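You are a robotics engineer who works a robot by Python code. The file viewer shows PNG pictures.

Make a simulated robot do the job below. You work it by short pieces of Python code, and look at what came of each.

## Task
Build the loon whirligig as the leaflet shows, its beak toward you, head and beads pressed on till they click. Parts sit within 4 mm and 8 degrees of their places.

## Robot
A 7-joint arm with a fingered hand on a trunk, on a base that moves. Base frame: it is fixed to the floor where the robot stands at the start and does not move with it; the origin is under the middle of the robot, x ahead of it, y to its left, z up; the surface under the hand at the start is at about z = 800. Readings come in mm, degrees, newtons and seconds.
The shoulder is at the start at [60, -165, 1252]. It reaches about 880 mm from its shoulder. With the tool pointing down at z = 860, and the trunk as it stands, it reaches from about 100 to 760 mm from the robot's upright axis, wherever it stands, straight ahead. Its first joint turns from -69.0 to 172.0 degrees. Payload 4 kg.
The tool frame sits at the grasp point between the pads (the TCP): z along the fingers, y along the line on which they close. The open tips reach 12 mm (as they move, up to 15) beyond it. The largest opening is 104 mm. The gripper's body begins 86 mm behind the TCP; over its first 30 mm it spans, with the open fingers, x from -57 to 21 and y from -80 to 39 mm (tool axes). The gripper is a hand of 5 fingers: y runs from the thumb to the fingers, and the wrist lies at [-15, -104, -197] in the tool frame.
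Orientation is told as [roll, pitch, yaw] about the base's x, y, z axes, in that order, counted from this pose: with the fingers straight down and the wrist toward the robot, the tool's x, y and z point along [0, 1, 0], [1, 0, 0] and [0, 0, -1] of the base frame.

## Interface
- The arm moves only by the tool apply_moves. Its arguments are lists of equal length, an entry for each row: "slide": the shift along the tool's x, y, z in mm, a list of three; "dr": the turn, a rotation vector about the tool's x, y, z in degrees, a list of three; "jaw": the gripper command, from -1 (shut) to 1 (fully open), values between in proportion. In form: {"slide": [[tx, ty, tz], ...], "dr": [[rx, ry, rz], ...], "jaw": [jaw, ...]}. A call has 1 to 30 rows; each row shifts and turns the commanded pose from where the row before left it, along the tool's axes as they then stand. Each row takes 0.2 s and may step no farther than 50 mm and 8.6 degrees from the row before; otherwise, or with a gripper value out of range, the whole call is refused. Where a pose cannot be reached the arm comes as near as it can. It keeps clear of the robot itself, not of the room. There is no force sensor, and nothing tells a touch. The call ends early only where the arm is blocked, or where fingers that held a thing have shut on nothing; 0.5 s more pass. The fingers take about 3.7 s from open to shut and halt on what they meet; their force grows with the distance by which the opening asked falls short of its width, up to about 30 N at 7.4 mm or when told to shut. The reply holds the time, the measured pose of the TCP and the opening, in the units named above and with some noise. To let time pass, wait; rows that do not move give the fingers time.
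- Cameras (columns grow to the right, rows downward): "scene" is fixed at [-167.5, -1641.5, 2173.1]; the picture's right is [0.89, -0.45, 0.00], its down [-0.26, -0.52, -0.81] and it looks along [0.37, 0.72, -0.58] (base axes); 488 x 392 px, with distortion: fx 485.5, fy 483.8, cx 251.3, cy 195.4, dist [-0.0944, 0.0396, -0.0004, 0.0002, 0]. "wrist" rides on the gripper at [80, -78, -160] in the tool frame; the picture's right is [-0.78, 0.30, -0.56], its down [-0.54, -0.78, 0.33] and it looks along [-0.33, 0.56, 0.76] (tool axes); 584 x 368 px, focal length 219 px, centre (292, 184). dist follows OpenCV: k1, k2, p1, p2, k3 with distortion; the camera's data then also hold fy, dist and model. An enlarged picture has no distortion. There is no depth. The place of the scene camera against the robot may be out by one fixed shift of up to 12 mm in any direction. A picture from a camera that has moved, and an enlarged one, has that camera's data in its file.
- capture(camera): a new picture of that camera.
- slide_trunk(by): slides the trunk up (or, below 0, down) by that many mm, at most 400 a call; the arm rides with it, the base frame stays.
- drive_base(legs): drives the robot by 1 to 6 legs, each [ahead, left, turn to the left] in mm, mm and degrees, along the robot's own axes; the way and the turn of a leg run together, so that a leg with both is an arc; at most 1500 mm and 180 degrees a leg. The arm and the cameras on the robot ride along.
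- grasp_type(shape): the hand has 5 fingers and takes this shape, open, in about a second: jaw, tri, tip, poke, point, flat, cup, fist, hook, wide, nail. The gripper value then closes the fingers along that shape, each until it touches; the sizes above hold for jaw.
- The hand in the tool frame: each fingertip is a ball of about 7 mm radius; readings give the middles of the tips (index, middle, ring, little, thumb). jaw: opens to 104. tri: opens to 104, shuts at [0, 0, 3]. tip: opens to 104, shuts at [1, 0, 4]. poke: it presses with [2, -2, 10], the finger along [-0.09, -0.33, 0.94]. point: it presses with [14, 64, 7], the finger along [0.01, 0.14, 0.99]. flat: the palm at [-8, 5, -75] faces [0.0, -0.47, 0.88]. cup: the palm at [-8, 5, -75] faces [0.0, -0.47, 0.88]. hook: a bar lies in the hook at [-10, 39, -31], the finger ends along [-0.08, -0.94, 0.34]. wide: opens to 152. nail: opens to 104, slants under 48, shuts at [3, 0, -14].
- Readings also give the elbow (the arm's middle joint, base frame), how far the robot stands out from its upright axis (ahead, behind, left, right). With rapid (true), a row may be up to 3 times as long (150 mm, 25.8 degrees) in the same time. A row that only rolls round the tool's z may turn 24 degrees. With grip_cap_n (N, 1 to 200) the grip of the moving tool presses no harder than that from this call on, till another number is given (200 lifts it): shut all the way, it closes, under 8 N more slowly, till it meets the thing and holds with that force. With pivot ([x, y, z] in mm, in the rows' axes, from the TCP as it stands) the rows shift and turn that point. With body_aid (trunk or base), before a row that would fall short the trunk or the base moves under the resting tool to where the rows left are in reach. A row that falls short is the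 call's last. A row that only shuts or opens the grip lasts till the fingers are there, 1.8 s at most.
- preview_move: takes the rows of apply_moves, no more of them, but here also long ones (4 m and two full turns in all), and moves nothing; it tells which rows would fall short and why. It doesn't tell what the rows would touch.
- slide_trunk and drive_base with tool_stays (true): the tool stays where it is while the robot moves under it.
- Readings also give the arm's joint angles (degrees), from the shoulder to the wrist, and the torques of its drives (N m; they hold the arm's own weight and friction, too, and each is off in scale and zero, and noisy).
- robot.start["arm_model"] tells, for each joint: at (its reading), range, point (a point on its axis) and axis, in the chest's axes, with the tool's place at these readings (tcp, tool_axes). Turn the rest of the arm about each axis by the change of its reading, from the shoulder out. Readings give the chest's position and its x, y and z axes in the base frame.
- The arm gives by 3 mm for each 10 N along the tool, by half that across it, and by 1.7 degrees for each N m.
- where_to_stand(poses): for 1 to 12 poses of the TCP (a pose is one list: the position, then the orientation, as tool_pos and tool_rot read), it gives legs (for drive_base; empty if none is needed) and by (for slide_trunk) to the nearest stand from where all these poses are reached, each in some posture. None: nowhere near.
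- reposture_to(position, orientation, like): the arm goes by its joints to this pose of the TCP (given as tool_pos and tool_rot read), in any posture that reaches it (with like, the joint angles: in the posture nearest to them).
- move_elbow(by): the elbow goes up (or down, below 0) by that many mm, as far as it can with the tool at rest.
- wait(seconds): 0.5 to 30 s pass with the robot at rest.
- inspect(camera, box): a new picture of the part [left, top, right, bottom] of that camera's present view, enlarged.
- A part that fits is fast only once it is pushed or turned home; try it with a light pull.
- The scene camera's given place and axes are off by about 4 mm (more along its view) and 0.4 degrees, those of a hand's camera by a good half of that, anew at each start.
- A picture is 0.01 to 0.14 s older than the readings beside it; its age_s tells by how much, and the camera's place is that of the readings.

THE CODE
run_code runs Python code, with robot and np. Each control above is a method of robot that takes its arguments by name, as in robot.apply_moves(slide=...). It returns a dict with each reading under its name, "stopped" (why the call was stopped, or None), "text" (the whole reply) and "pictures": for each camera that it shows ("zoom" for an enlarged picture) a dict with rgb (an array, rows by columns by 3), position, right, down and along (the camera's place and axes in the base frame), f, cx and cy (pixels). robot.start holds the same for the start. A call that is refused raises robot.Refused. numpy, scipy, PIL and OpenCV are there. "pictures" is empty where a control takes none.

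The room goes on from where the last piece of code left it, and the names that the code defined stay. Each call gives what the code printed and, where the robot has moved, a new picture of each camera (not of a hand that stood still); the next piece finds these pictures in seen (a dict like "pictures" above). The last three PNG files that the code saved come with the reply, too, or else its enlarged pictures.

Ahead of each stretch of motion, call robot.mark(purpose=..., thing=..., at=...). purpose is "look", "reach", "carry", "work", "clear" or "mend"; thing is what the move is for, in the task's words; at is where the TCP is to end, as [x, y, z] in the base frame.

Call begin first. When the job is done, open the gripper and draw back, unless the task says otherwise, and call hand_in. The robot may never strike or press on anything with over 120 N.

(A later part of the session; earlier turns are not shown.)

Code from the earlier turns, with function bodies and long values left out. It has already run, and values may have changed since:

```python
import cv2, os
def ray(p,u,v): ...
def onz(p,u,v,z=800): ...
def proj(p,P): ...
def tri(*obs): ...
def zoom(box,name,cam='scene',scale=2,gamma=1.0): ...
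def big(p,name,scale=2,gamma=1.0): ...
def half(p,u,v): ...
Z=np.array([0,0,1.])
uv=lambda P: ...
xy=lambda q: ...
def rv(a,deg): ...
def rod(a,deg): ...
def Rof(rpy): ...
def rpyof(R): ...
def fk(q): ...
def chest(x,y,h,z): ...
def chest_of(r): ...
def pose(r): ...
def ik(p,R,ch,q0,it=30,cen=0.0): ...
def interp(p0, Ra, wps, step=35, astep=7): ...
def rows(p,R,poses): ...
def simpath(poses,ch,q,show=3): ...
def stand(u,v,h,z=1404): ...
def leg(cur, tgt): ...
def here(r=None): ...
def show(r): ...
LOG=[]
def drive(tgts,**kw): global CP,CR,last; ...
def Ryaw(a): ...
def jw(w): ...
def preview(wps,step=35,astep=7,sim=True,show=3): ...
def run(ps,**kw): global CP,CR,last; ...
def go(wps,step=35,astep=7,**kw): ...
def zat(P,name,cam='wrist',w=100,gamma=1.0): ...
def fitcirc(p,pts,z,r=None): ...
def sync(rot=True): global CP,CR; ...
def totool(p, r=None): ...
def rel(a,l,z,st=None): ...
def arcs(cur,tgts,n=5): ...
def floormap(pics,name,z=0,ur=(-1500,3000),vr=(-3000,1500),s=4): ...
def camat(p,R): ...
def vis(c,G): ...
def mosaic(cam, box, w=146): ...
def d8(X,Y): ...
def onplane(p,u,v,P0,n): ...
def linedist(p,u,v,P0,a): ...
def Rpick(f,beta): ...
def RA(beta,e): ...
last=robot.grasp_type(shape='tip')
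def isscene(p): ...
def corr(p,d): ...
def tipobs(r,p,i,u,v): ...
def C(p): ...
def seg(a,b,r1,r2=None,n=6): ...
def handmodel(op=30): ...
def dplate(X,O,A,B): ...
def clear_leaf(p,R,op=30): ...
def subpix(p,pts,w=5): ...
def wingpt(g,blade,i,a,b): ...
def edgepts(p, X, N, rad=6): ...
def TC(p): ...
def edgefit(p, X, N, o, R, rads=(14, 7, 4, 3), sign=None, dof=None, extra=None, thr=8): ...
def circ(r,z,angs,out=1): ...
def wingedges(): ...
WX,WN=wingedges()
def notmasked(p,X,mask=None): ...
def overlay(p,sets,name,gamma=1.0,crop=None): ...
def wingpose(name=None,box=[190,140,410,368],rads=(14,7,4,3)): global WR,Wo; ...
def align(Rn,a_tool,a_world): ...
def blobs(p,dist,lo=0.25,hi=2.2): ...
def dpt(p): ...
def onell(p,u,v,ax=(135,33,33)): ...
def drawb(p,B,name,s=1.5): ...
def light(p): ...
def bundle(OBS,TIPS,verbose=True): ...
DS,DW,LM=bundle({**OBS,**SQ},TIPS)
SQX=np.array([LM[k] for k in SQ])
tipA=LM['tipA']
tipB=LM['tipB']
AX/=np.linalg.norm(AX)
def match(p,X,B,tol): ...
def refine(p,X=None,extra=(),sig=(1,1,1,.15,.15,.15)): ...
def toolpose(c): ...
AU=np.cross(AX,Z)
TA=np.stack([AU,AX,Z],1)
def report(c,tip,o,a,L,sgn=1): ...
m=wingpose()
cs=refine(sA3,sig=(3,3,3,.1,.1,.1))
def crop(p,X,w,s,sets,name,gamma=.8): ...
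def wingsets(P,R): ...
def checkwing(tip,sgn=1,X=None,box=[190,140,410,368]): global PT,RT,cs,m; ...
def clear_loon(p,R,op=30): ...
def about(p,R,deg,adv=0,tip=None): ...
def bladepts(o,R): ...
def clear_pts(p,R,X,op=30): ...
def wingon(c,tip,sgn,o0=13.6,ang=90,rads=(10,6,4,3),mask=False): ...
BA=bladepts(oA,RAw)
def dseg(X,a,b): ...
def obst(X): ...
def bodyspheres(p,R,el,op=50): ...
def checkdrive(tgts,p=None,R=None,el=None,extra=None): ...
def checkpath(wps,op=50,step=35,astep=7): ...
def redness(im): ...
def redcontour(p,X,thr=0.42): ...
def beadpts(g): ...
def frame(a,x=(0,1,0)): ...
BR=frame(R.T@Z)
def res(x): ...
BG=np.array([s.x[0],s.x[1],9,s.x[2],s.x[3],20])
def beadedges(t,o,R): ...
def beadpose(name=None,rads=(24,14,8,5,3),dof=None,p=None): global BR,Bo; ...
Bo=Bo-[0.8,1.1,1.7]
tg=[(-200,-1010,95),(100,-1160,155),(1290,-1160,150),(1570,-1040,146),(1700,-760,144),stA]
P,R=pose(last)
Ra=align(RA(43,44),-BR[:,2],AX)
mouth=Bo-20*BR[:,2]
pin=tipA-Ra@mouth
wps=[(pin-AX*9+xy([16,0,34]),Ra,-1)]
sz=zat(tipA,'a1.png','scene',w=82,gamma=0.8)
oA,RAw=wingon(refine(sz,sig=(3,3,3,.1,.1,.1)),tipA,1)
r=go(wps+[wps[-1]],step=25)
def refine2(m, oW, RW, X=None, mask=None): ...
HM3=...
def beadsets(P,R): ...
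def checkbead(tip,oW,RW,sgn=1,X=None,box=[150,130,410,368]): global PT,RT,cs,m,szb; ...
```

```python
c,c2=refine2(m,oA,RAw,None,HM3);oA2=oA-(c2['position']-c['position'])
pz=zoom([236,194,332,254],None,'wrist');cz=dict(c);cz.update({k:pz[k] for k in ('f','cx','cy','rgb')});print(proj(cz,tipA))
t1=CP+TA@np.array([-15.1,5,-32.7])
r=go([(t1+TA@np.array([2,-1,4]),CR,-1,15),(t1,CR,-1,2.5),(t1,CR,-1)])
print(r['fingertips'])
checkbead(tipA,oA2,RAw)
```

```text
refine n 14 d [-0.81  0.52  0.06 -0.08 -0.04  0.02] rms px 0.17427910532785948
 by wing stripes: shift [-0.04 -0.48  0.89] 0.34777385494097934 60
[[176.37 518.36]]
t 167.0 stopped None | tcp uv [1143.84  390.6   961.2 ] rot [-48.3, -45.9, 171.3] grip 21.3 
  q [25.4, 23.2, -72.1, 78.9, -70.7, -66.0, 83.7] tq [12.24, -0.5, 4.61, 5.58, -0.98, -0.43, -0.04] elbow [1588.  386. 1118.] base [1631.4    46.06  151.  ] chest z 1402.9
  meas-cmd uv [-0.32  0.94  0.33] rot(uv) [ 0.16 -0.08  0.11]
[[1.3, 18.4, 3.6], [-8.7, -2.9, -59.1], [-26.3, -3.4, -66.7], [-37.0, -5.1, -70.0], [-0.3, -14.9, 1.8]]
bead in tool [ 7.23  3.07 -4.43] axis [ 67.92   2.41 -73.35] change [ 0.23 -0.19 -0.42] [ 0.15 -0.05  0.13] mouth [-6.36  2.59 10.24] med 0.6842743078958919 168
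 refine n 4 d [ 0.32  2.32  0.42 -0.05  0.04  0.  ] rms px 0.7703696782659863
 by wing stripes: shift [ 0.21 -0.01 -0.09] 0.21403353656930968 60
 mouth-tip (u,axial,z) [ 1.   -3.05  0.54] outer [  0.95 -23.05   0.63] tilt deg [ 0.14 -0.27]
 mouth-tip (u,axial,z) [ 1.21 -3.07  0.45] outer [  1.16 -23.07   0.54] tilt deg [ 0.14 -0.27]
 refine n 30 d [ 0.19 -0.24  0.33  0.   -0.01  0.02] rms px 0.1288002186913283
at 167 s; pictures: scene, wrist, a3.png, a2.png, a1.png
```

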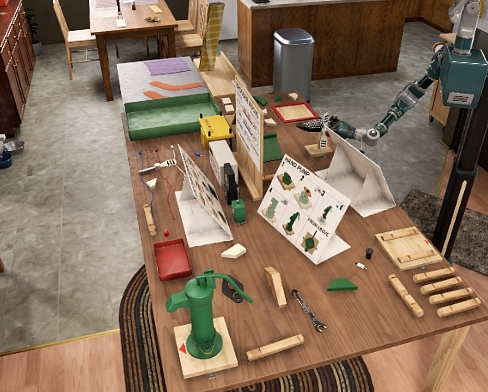

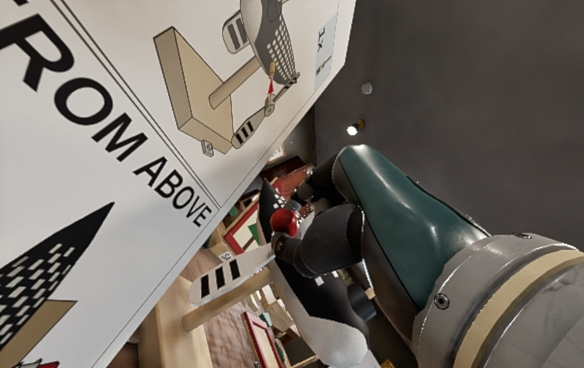

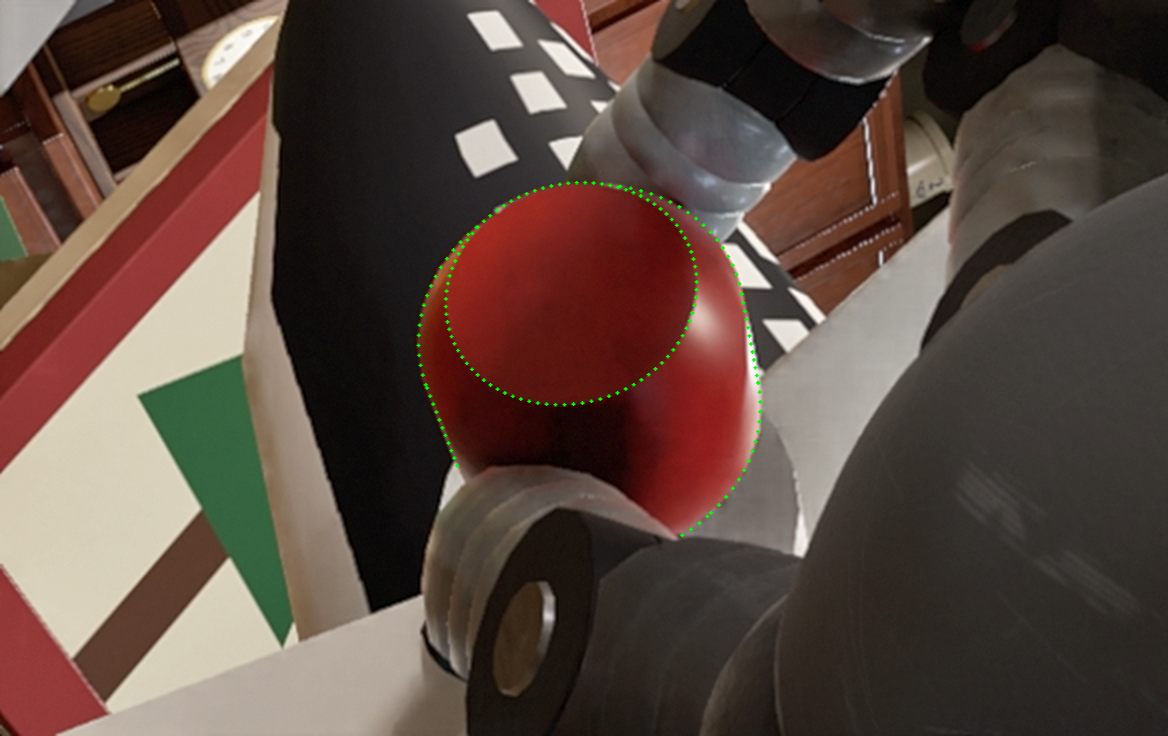

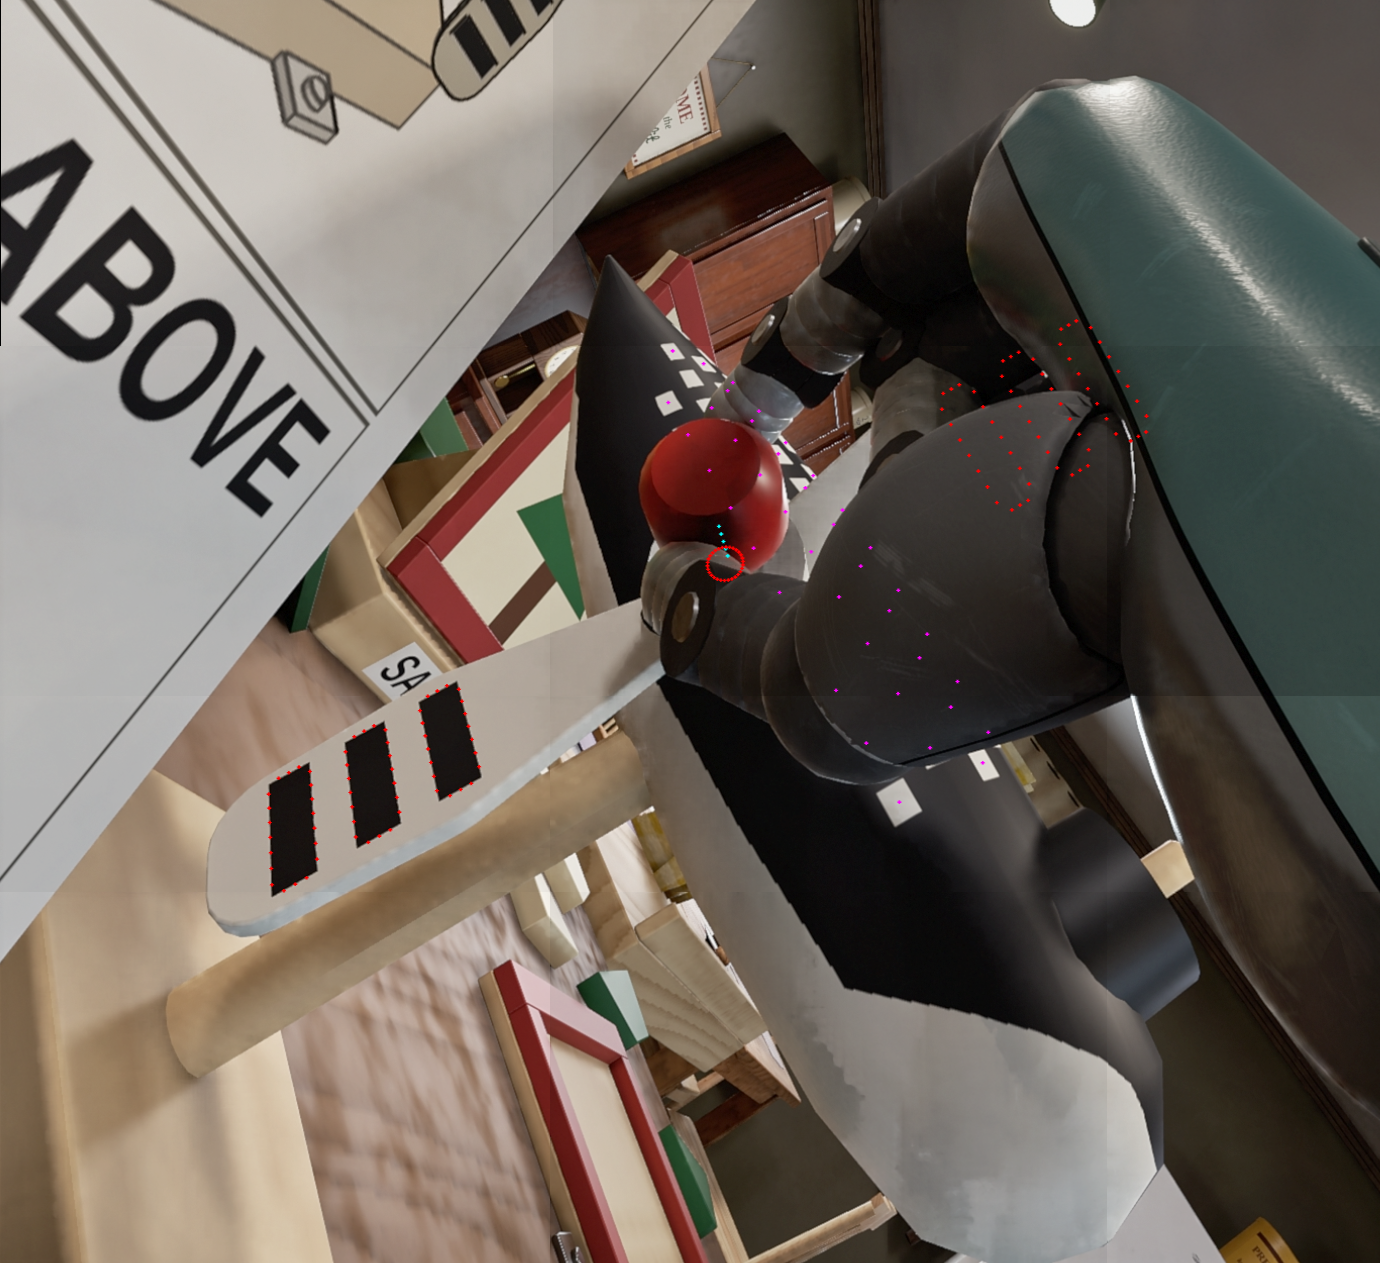

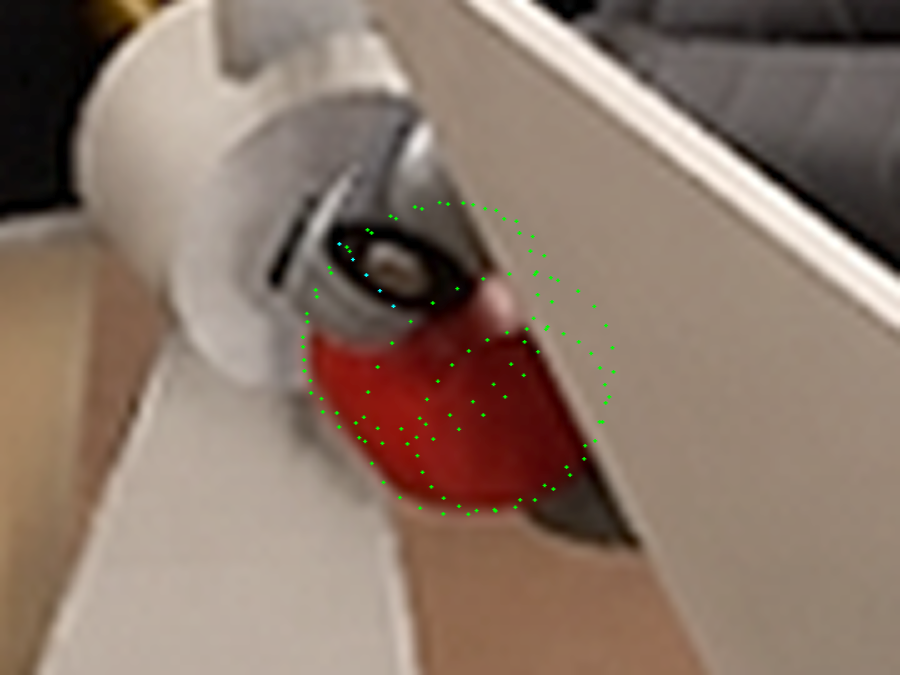

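```python
robot.mark(purpose='work',thing='first bead',at=(CP+AX*15).tolist())
t1=CP+TA@np.array([-1.1,1.0,-0.5])
r=go([(t1,CR,-1),(t1+AX*7,CR,-1,1.4)])
print(r['fingertips'])
checkbead(tipA,oA2,RAw)
os.remove('a2.png')
```

```text
t 168.8 stopped None | tcp uv [1141.47  398.9   960.3 ] rot [-48.3, -45.9, 171.2] grip 21.5 
  q [25.8, 23.7, -71.8, 78.4, -70.6, -65.1, 84.5] tq [12.61, 0.32, 4.82, 5.81, -0.97, -0.44, -0.04] elbow [1590.  390. 1117.] base [1631.4    46.06  151.  ] chest z 1402.9
  meas-cmd uv [-1.48  1.25 -0.07] rot(uv) [ 0.16 -0.08  0.01]
[[1.3, 18.4, 3.6], [-8.7, -2.9, -59.1], [-26.3, -3.4, -66.7], [-37.0, -5.1, -70.0], [-0.3, -14.9, 1.8]]
bead in tool [ 7.31  3.06 -4.44] axis [ 68.87   2.12 -72.47] change [ 0.08 -0.01 -0.01] [-0.11 -0.74 -0.13] mouth [-6.46  2.64 10.06] med 0.6504613716328915 166
 refine n 3 d [-0.3   0.48 -0.33 -0.03 -0.02  0.03] rms px 0.06468078375953201
 by wing stripes: shift [-0.09  0.45  0.01] 0.2535052501971027 60
 mouth-tip (u,axial,z) [-0.37  4.96 -0.18] outer [ -0.56 -15.03  -0.3 ] tilt deg [0.53 0.34]
 mouth-tip (u,axial,z) [-0.46  5.42 -0.18] outer [ -0.65 -14.58  -0.29] tilt deg [0.53 0.34]
 refine n 30 d [ 0.18 -0.28  0.26  0.   -0.01  0.03] rms px 0.13728348673208893
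at 169 s; pictures: scene, wrist, a3.png, a1.png
```

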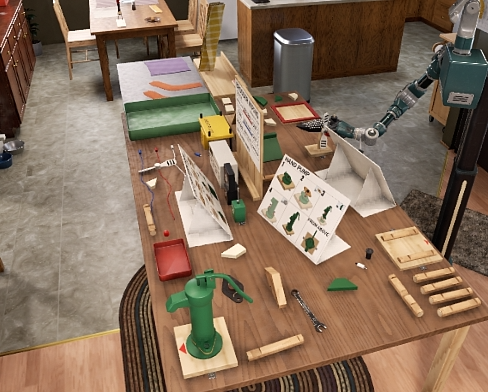

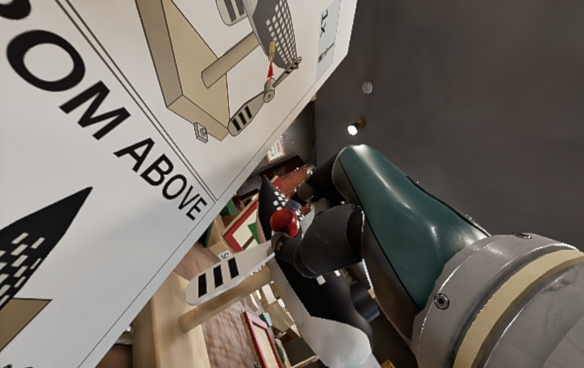

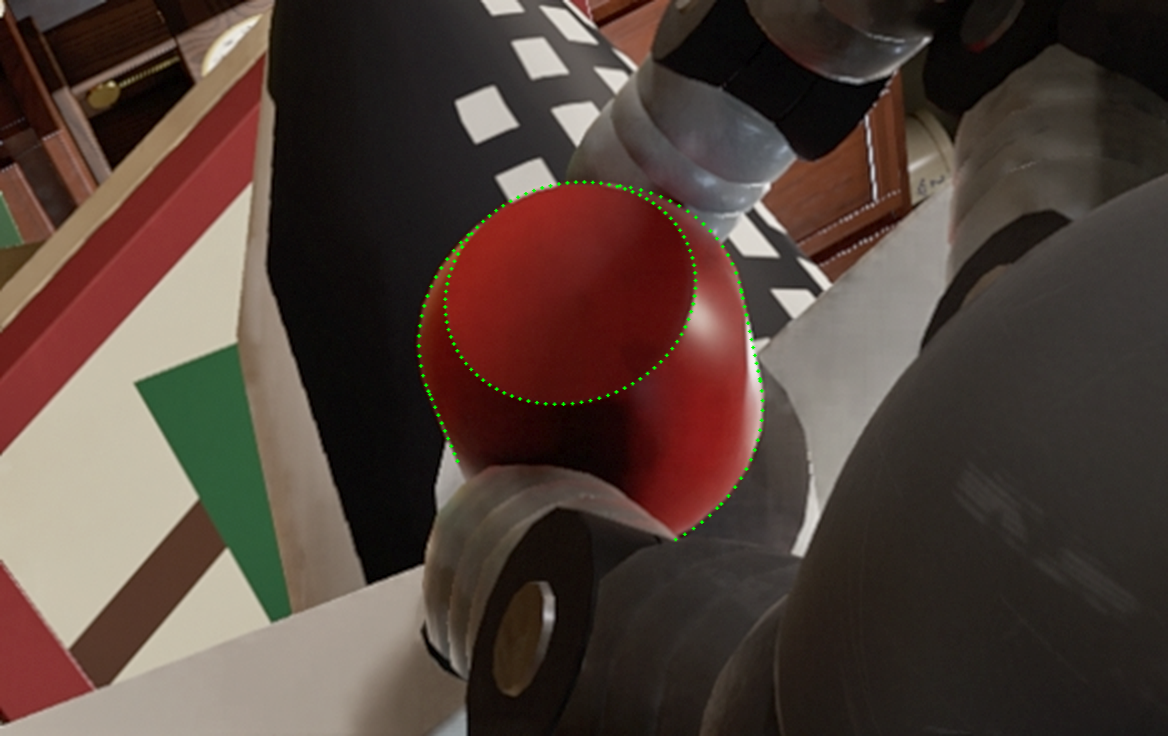

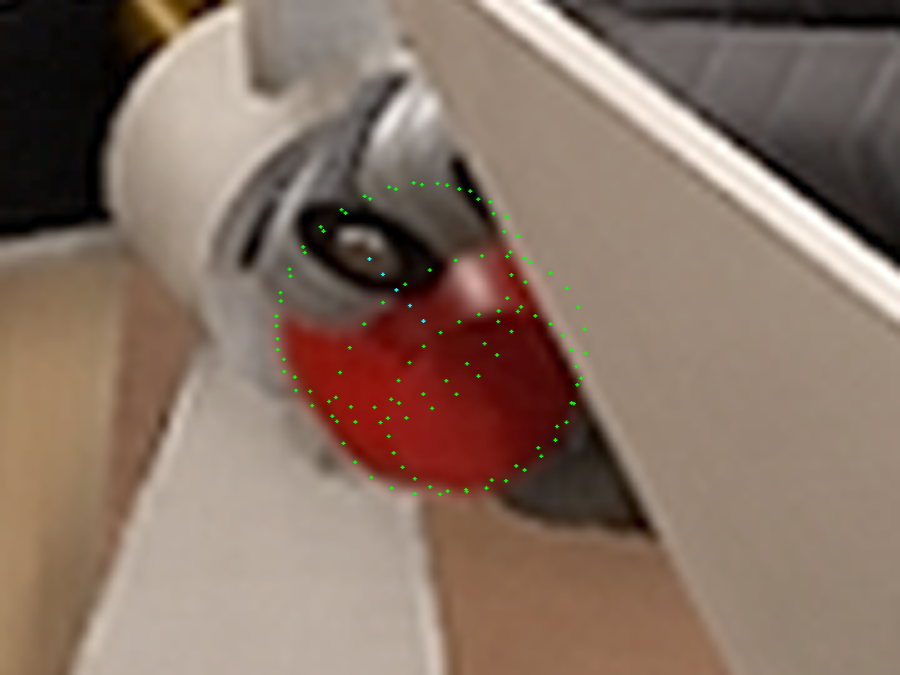

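```python
base_c=CP-AX*5.2   # commanded pose at which the mouth is level with the tip
r=go([(CP+AX*9+AU*0.3,CR,-1,1.5),(CP+AX*9+AU*0.3,CR,-1)],grip_cap_n=30)
print(r['fingertips'],'cmd depth',(CP-base_c)@AX)
checkbead(tipA,oA2,RAw)
os.remove('a2.png')
```

```text
t 170.9 stopped None | tcp uv [1143.09  406.57  961.  ] rot [-48.4, -45.9, 171.4] grip 20.1 
  q [26.0, 24.5, -71.5, 78.4, -70.6, -64.4, 85.2] tq [11.54, 2.01, 5.34, 4.84, -0.63, -0.93, -0.13] elbow [1592.  394. 1122.] base [1631.3    46.04  151.  ] chest z 1403.2
  meas-cmd uv [-0.03 -0.08  0.63] rot(uv) [ 0.23 -0.08  0.13]
[[0.2, 16.9, 2.8], [-8.7, -2.9, -59.1], [-26.3, -3.4, -66.7], [-37.0, -5.1, -70.0], [0.4, -13.6, 2.4]] cmd depth 14.200000000000006
bead in tool [ 7.27  3.22 -4.61] axis [ 68.53   2.56 -72.78] change [-0.04  0.16 -0.18] [0.18 0.26 0.18] mouth [-6.44  2.71  9.94] med 0.6542968522790644 165
 refine n 6 d [-0.18  0.72  2.28 -0.08 -0.   -0.02] rms px 0.21782866727942354
 by wing stripes: shift [ 1.37 -1.82 -0.33] 0.26714255554097555 60
 mouth-tip (u,axial,z) [-1.5  14.5   0.24] outer [-1.58 -5.5   0.24] tilt deg [0.25 0.01]
 mouth-tip (u,axial,z) [-0.12 12.68 -0.08] outer [-0.21 -7.32 -0.09] tilt deg [0.25 0.01]
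 refine n 28 d [ 0.12 -0.18  0.24  0.   -0.01  0.02] rms px 0.12779578259692104
at 171 s; pictures: scene, wrist, a3.png, a1.png
```

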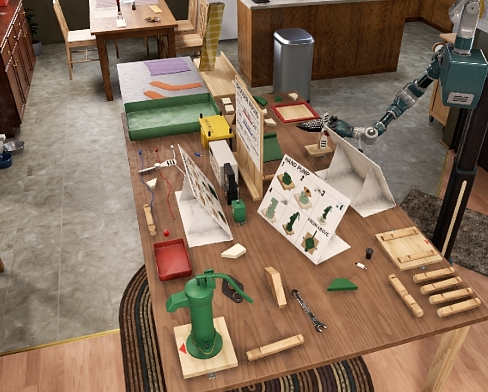

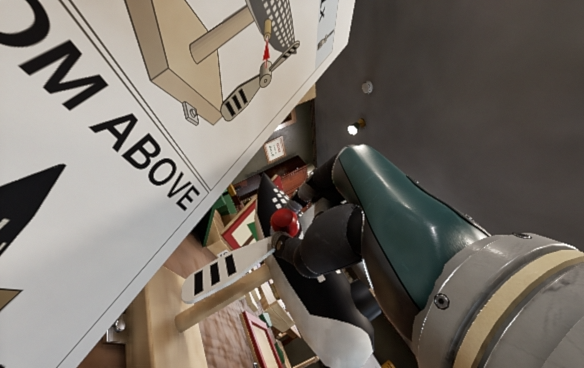

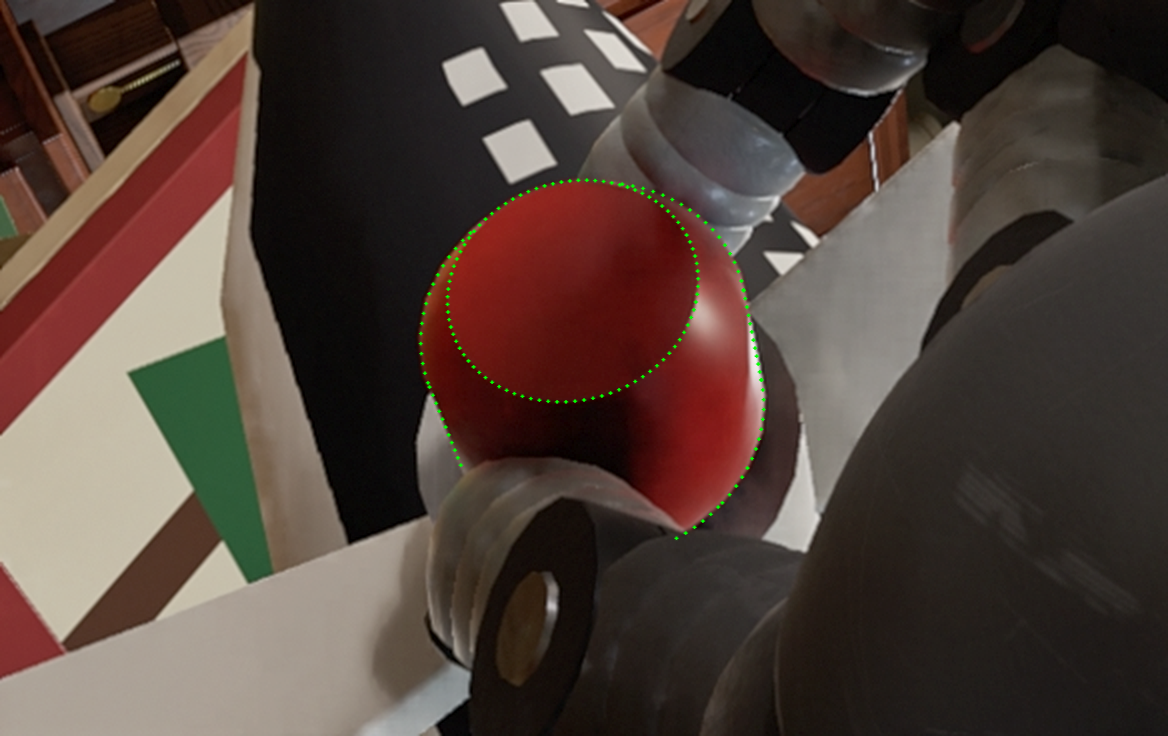

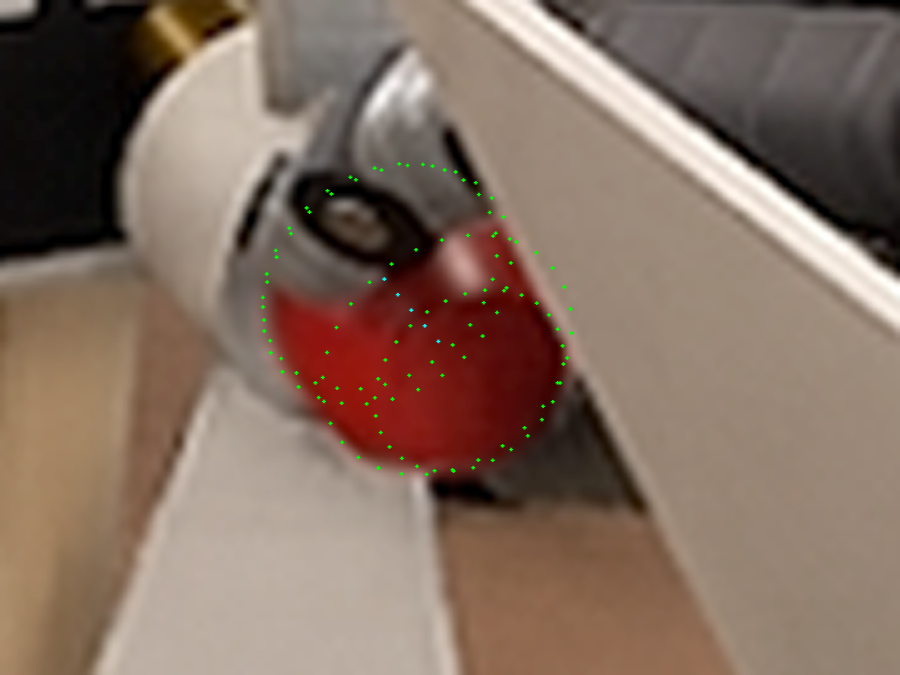

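```python
SIGT=np.array([.6,.5,.3,.35,.08,.07,.04])
def force(r,base):
    c,Cm=chest_of(r);t,Rt,ps,ax=fk(r['joint angles']);J=np.cross(ax,t-ps)/1000@Cm.T
    d=np.array(r['joint torques'])-np.mean([b['joint torques'] for b in base],0)
    return np.linalg.lstsq(J/SIGT[:,None],d/SIGT,rcond=None)[0]@TA
BASE=LOG[-3:-1]
print('F',force(last,BASE))
r=go([(CP+AX*4.5,CR,-1,1.5),(CP+AX*4.5,CR,-1)])
print(r['fingertips'],'cmd depth',(CP-base_c)@AX,'F',force(last,BASE))
checkbead(tipA,oA2,RAw)
os.remove('a2.png')
```

```text
F [ 1.87  2.2  -0.65]
t 172.1 stopped None | tcp uv [1143.55  406.86  960.5 ] rot [-48.2, -46.0, 171.6] grip 18.9 
  q [26.1, 24.6, -71.5, 78.1, -70.7, -64.0, 85.6] tq [13.62, 3.3, 7.47, 2.04, -0.28, -1.19, -0.25] elbow [1590.  396. 1119.] base [1631.42   45.96  151.  ] chest z 1402.9
  meas-cmd uv [ 0.48 -4.29  0.13] rot(uv) [0.08 0.01 0.48]
[[0.4, 16.8, 3.3], [-8.7, -2.9, -59.1], [-26.3, -3.4, -66.7], [-37.0, -5.1, -70.0], [0.5, -12.5, 2.1]] cmd depth 18.700000000000024 F [-3.45  8.59 -3.03]
bead in tool [ 8.05  3.37 -5.37] axis [ 68.79   2.95 -72.52] change [ 0.78  0.14 -0.76] [ 0.17 -0.21  0.15] mouth [-5.71  2.77  9.13] med 0.6361197194539849 159
 refine n 6 d [-0.82  1.45  2.29 -0.05  0.04  0.11] rms px 0.26406142735165883
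 by wing stripes: shift [ 1.36 -1.58 -0.43] 0.27021106483892554 60
 mouth-tip (u,axial,z) [-1.39 14.1   0.26] outer [-1.54 -5.9   0.29] tilt deg [ 0.45 -0.07]
 mouth-tip (u,axial,z) [-0.02 12.52 -0.17] outer [-0.18 -7.48 -0.15] tilt deg [ 0.45 -0.07]
 refine n 28 d [ 0.12 -0.18  0.22  0.   -0.01  0.02] rms px 0.12747044124639964
at 172 s; pictures: scene, wrist, a3.png, a1.png
```

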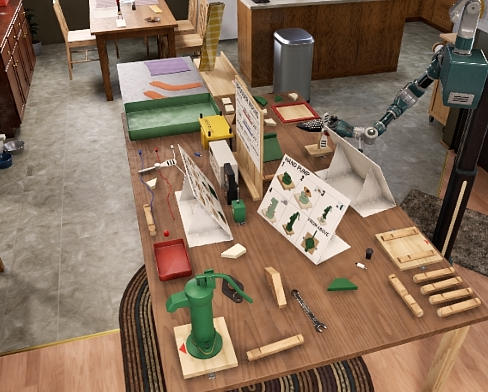

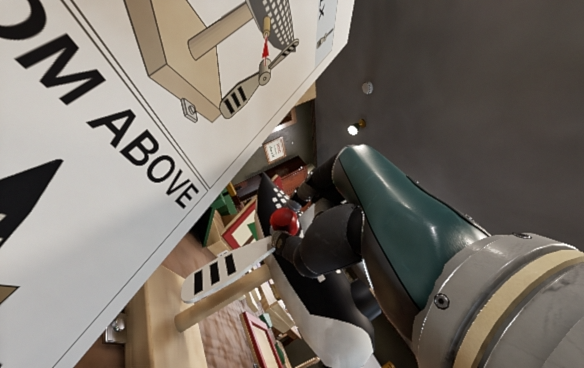

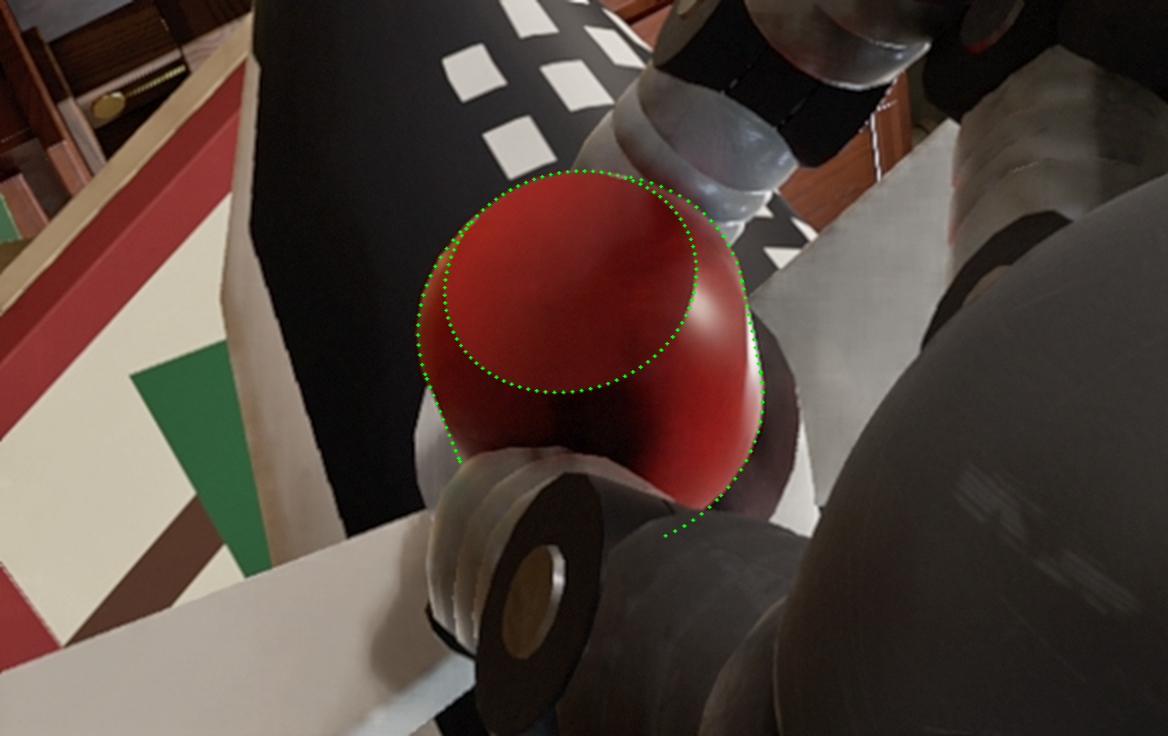

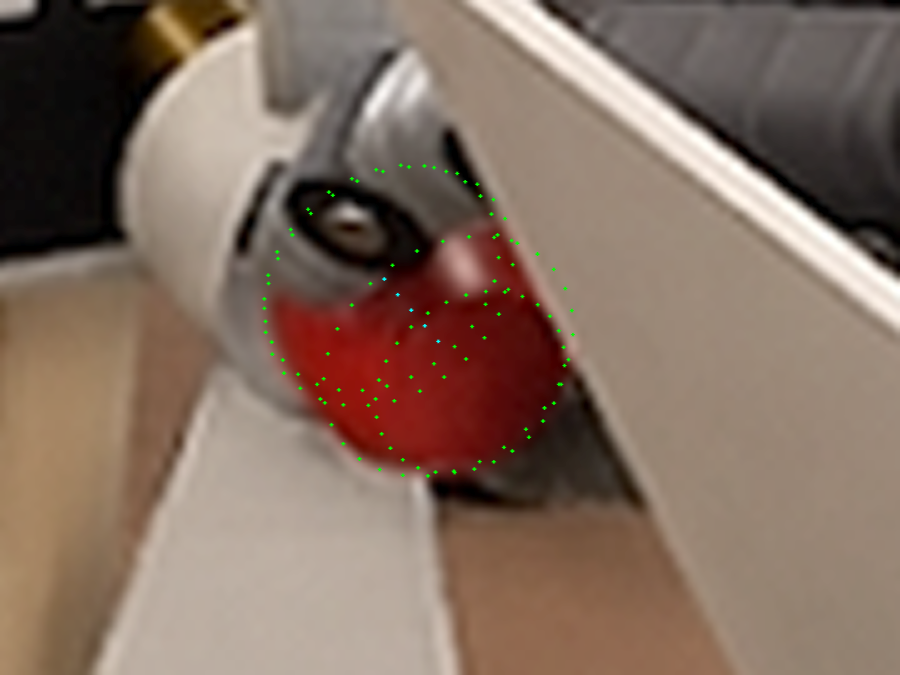

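```python
d0=(CP-base_c)@AX;c0=CP.copy()
r=go([(c0+AX*2.5,CR,-1,1.3),(c0+AX*2.5,CR,-1)])
print(r['fingertips'],'cmd depth',(CP-base_c)@AX,'F',force(last,BASE))
beadpose()
r=go([(c0+AX*(8.5-d0),CR,-1,2.6),(c0+AX*(8.5-d0),CR,-1)])
print(r['fingertips'],'cmd depth',(CP-base_c)@AX,'F',force(last,BASE))
checkbead(tipA,oA2,RAw)
os.remove('a2.png')
```

```text
t 172.8 stopped None | tcp uv [1143.56  407.27  960.6 ] rot [-48.1, -46.0, 171.7] grip 19.0 
  q [26.1, 24.8, -71.4, 78.2, -70.6, -63.8, 85.7] tq [14.21, 5.49, 8.34, 1.61, -0.16, -1.53, -0.34] elbow [1595.  394. 1124.] base [1631.42   45.96  151.  ] chest z 1403.1
  meas-cmd uv [ 0.54 -6.37  0.23] rot(uv) [0.01 0.01 0.65]
[[0.4, 16.8, 3.3], [-8.7, -2.9, -59.1], [-26.3, -3.4, -66.7], [-37.0, -5.1, -70.0], [0.5, -12.5, 2.1]] cmd depth 21.20000000000002 F [-3.67 11.06 -3.16]
bead in tool [ 8.31  3.46 -5.28] axis [ 68.91   2.71 -72.42] change [0.26 0.09 0.1 ] [-0.1  -0.09 -0.1 ] mouth [-5.47  2.91  9.21] med 0.5947397571856522 161
t 174.3 stopped None | tcp uv [1143.74  405.88  960.1 ] rot [-48.4, -46.0, 171.0] grip 18.0 
  q [25.7, 24.0, -71.3, 78.3, -70.8, -64.8, 84.7] tq [10.63, -1.33, 3.52, 6.63, -1.15, -0.38, -0.06] elbow [1590.  394. 1121.] base [1631.36   46.26  151.  ] chest z 1403.3
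  meas-cmd uv [ 0.54  4.93 -0.27] rot(uv) [ 0.22  0.02 -0.27]
[[0.4, 16.8, 3.3], [-8.7, -2.9, -59.1], [-26.3, -3.4, -66.7], [-37.0, -5.1, -70.0], [-0.8, -12.0, 1.7]] cmd depth 8.499999999999982 F [ 3.81 -3.5   1.32]
bead in tool [ 6.91  3.37 -4.44] axis [ 68.13   2.21 -73.17] change [-1.4  -0.08  0.83] [-0.22  0.62 -0.19] mouth [-6.72  2.93 10.19] med 0.7174915749403883 161
 refine n 5 d [-0.99  1.06  2.63 -0.05  0.01  0.08] rms px 0.30192246881195084
 by wing stripes: shift [ 1.68 -2.1  -0.49] 0.3566318355108491 60
 mouth-tip (u,axial,z) [-1.83 14.8   0.35] outer [-1.96 -5.2   0.36] tilt deg [ 0.36 -0.04]
 mouth-tip (u,axial,z) [-0.15 12.7  -0.14] outer [-0.28 -7.3  -0.13] tilt deg [ 0.36 -0.04]
 refine n 28 d [ 0.13 -0.18  0.24  0.   -0.01  0.01] rms px 0.1291677250747806
at 174 s; pictures: scene, wrist, a3.png, a1.png
```

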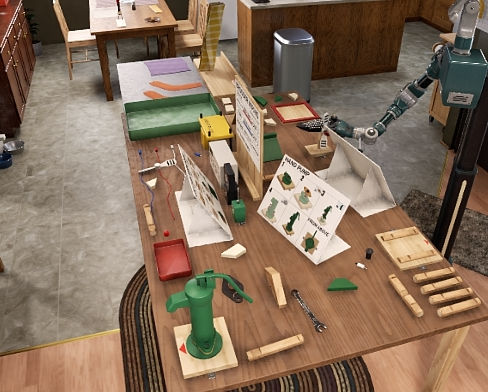

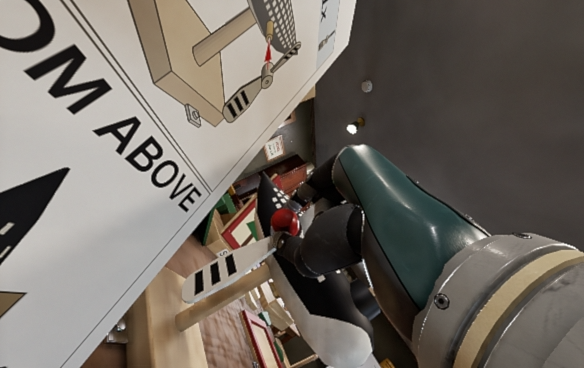

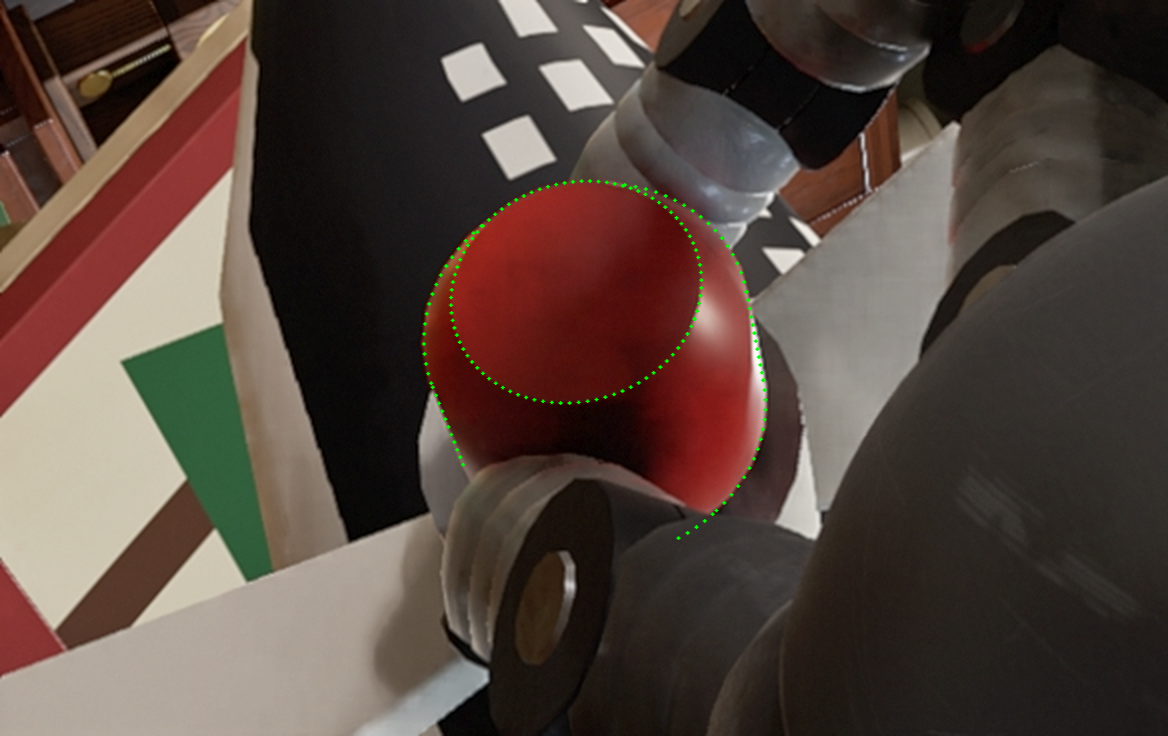

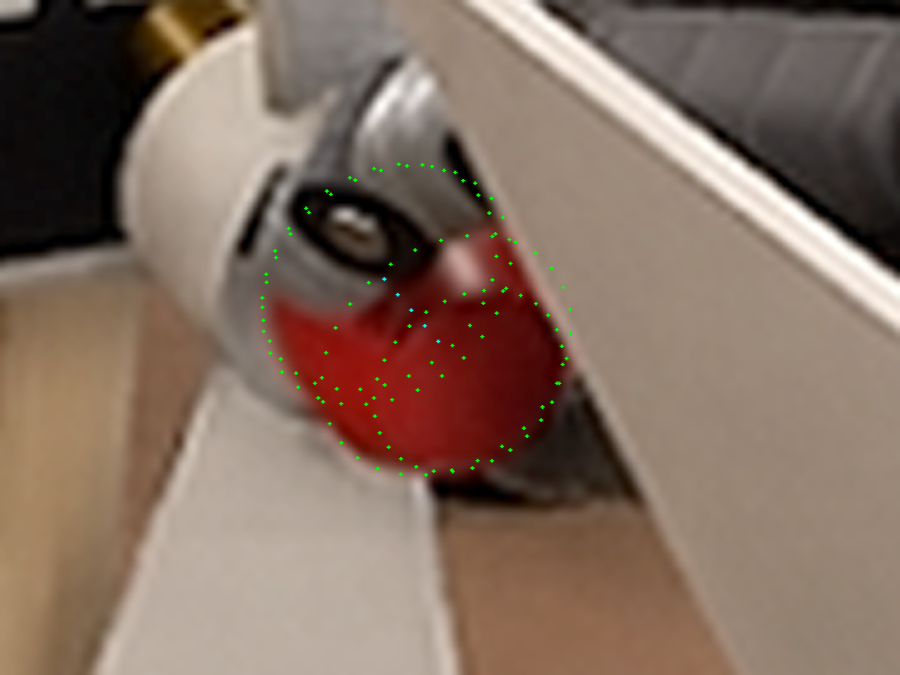

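```python
h=here()[2]
Pn=CP+AX*3.7
mdir=np.cos(np.radians(44))*AU+np.sin(np.radians(44))*Z
stW=(-150,450,22)
out=[(Pn-AX*9+mdir*6,CR,jw(46),6),(Pn-AX*22+mdir*40,CR,jw(50),18),(Pn-AX*40+mdir*110,CR,jw(56)),(rel(440,-42,1135),Ryaw(h+82),jw(60))]
off=PT-Pn
for p,R,j in interp(CP,CR,out)[::2]: print(uv(p).round(),clear_leaf(p+off,R,50)[0],clear_loon(p+off,R,50),clear_pts(p+off,R,BA,50))
preview(out,astep=8,show=4)
tg=[(1690,-760,160),(1560,-1050,170),(1290,-1165,180),(100,-1165,180),(-270,-790,90),(-290,100,70),stW]
arcs(here(),tg)
checkdrive(tg,out[-1][0],out[-1][1],rel(207,-342,1150))
for st in [(1660,680,188),(1650,720,195),(1640,620,180)]:
    RB=np.stack([Z,-AU,-AX],1)
    q2,e,ps=ik(tipB+AX*15,RB,stand(*st),last['joint angles'],it=60,cen=5);print(st,q2.round(),round(e,1),uv(ps[3]).round(),uv(ps[5]).round())
```

```text
[1145.  398.  962.] 36.1 47.9 15.3
[1156.  391.  972.] 43.4 53.7 20.9
[1172.  383.  988.] 56.5 60.0 34.4
[1206.  372. 1021.] 89.9 74.9 59.4
[1226.  361. 1044.] 108.6 94.1 79.0
[1232.  351. 1058.] 111.4 109.8 93.0
[1239.  341. 1072.] 116.9 126.0 108.3
[1245.  331. 1086.] 125.0 140.0 125.0
[1251.  321. 1100.] 134.5 154.3 142.9
[1257.  311. 1114.] 145.2 168.9 155.0
[1264.  301. 1128.] 157.3 183.7 163.6
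0 tcp [1145.  398.  962.] q [ 24.  26. -71.  84. -71. -67.  82.] err 0.0 elbow [1587.  408. 1111.] wrist [1326.  269.  987.]
4 tcp [1172.  383.  988.] q [ 21.  29. -71.  94. -70. -70.  76.] err 0.0 elbow [1610.  417. 1113.] wrist [1353.  254. 1012.]
8 tcp [1227.  360. 1045.] q [ 18.  40. -71. 117. -62. -70.  63.] err 0.0 elbow [1658.  452. 1140.] wrist [1416.  249. 1090.]
12 tcp [1241.  337. 1078.] q [ 33.  55. -71. 134. -15. -55.  41.] err 0.0 elbow [1664.  522. 1222.] wrist [1426.  308. 1201.]
16 tcp [1256.  314. 1110.] q [ 62.  60. -80. 132.  48. -45.   8.] err 0.0 elbow [1631.  561. 1309.] wrist [1379.  364. 1290.]
19 tcp [1267.  296. 1135.] q [ 74.  55. -83. 121.  90. -54. -20.] err 0.0 elbow [1586.  564. 1339.] wrist [1318.  389. 1332.]
20 every row is in reach
fingertips at the last pose, as now bent (base frame): [[1289.0, 30.0, 1132.0], [1297.0, 51.0, 1194.0], [1286.0, 64.0, 1201.0], [1280.0, 73.0, 1205.0], [1310.0, 51.0, 1133.0]]
[-388.1, 710.1, 9.0] [(1633, -116, 153), (1640, -277, 155), (1651, -439, 156), (1668, -600, 158), (1690, -760, 160)]
[50.6, 314.2, 10.0] [(1660, -816, 162), (1632, -873, 164), (1606, -931, 166), (1582, -990, 168), (1560, -1050, 170)]
[259.3, 138.3, 10.0] [(1504, -1069, 172), (1450, -1090, 174), (1396, -1113, 176), (1342, -1138, 178), (1290, -1165, 180)]
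[1190.0, 0.0, 0.0] [(1052, -1165, 180), (814, -1165, 180), (576, -1165, 180), (338, -1165, 180), (100, -1165, 180)]
[585.1, -3.9, -90.0] [(-15, -1146, 162), (-118, -1092, 144), (-200, -1009, 126), (-253, -905, 108), (-270, -790, 90)]
[877.5, 175.1, -20.0] [(-299, -613, 86), (-315, -435, 82), (-319, -256, 78), (-311, -78, 74), (-290, 100, 70)]
[359.4, 146.7, -48.0] [(-286, 177, 61), (-270, 253, 51), (-241, 325, 41), (-201, 391, 32), (-150, 450, 22)]
{'pump': (57, [-270.0, -790.0]), 'cabin': (134, [-150.0, 450.0]), 'cabinG': (190, [-150.0, 450.0]), 'loonleaf': (103, [1642.0, -318.0]), 'wingA': (176, [1631.0, 26.0]), 'board': (329, [-150.0, 450.0]), 'wall': (591, [-118.0, -1092.0])} axis to table 270
(1660, 680, 188) [ 16.  24. -43.  68.  -7.  30. 123.] 0.0 [1472.  944. 1094.] [1239.  783.  945.]
(1650, 720, 195) [  9.  21. -33.  73. -14.  26. 123.] 0.0 [1470.  958. 1081.] [1239.  783.  945.]
(1640, 620, 180) [ 21.  28. -56.  69.   1.  33. 121.] 0.0 [1470.  931. 1111.] [1239.  783.  945.]
at 174 s; pictures: scene, wrist
```

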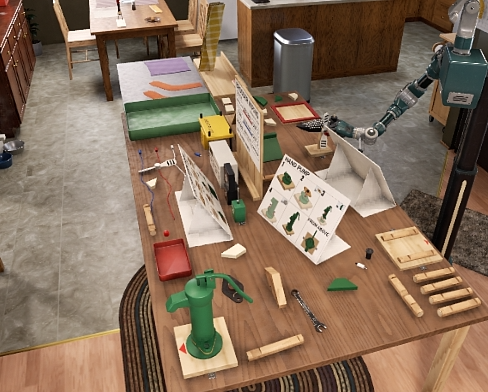

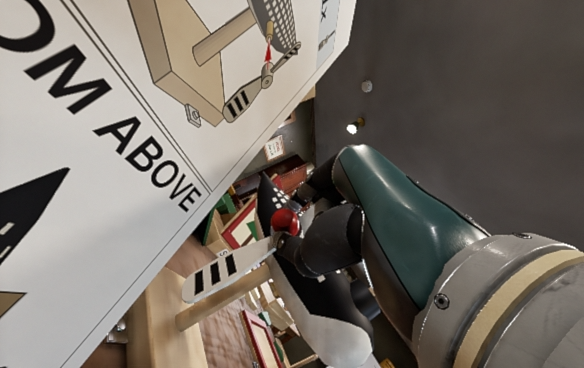

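```python
out[-1]=(rel(450,-42,1135),Ryaw(h+65),jw(60))
robot.mark(purpose='clear',thing='first bead',at=out[-1][0].tolist())
r=go([(Pn,CR,-1),(Pn,CR,jw(42))]+out,astep=8)
print(r['stands out'])
sz=zat(tipA,None,'scene',w=82,gamma=0.8);cs=refine(sz,sig=(3,3,3,.1,.1,.1))
oA,RAw=wingon(cs,tipA,1)
crop(cs,tipA,90,5,[(tipA+AX*(12.5-20)+beadpts(BG)[::3]@frame(-AX,Z).T,(0,255,0))],'a1.png')
tg=[(1690,-760,160),(1570,-1060,170),(1290,-1170,180),(70,-1170,180),(-300,-800,90)]
tg2=[(-290,100,70),stW]
checkdrive(tg+tg2)
```

```text
t 180.0 stopped None | tcp uv [1258.33  300.9  1135.3 ] rot [-0.3, 0.2, -155.2] grip 60.1 
  q [66.3, 53.2, -74.7, 120.2, 75.8, -56.8, -0.4] tq [13.76, 1.73, 8.35, 2.1, 0.07, 0.3, -0.12] elbow [1609.  542. 1316.] base [1631.4    46.06  151.  ] chest z 1401.9
  meas-cmd uv [ 0.19 -0.26  0.3 ] rot(uv) [0.36 0.01 0.1 ]
[517.0, 240.0, 240.0, 499.0]
 refine n 30 d [ 0.17 -0.21  0.3   0.   -0.01  0.02] rms px 0.12486923267469366
wing outer face in from tip 13.737405478585558 blade elev 89.88401260528468 0.43088280183365 120
{'pump': (125, [528.0, -1170.0]), 'cabin': (203, [-157.0, 443.0]), 'cabinG': (274, [-177.0, 422.0]), 'loonleaf': (91, [1642.0, -318.0]), 'wingA': (167, [1631.0, 26.0]), 'board': (350, [-150.0, 450.0]), 'wall': (559, [-136.0, -1108.0])} axis to table 270
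at 180 s; pictures: scene, wrist, a1.png
```

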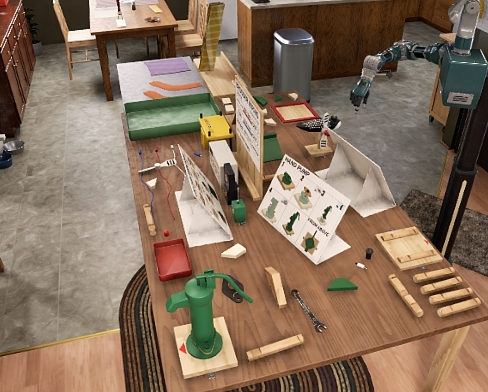

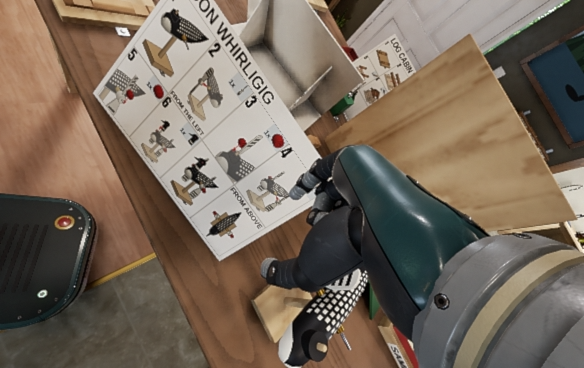

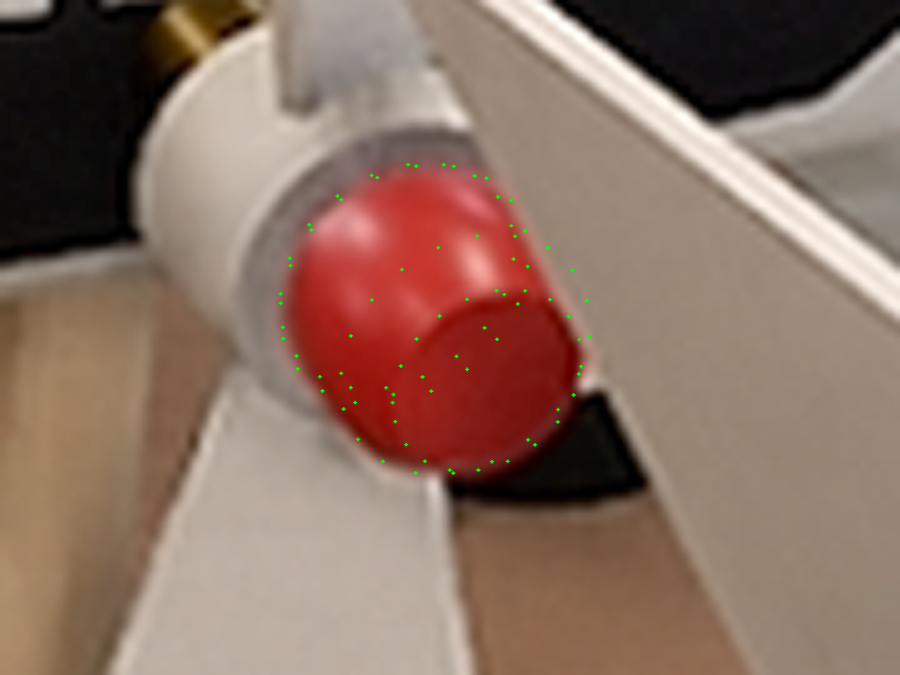

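```python
axB3=zat(tipB-AX*25,'a1.png',w=96,gamma=.8);m15=mosaic('wrist',[270,255,380,368],w=96)
hub1=LM['hub1'].copy();hub1[2]=816
robot.mark(purpose='reach',thing='second wing',at=hub1.tolist())
r=drive(tg)
checkdrive(tg2)
```

```text
[[-388.0, 709.9, 9.0], [38.3, 321.2, 10.0], [269.7, 134.2, 10.0], [1220.0, 0.0, 0.0], [581.2, 0.0, -90.0]]
t 199.6 stopped None | tcp uv [-271.08 -386.2  1134.6 ] rot [0.0, 0.1, 145.4] grip 60.1 
  q [66.2, 53.2, -74.6, 120.2, 75.9, -56.8, -0.3] tq [13.88, 0.91, 7.97, 1.66, 0.08, 0.41, -0.13] elbow [ 112. -560. 1320.] base [-303.58 -835.99   91.9 ] chest z 1403.6
{'pump': (162, [-308.0, -813.0]), 'cabin': (206, [-150.0, 450.0]), 'cabinG': (277, [-150.0, 450.0]), 'loonleaf': (791, [-150.0, 450.0]), 'wingA': (810, [-150.0, 450.0]), 'board': (350, [-150.0, 450.0]), 'wall': (788, [-308.0, -813.0])} axis to table 270
at 200 s; pictures: scene, wrist, a1.png
```

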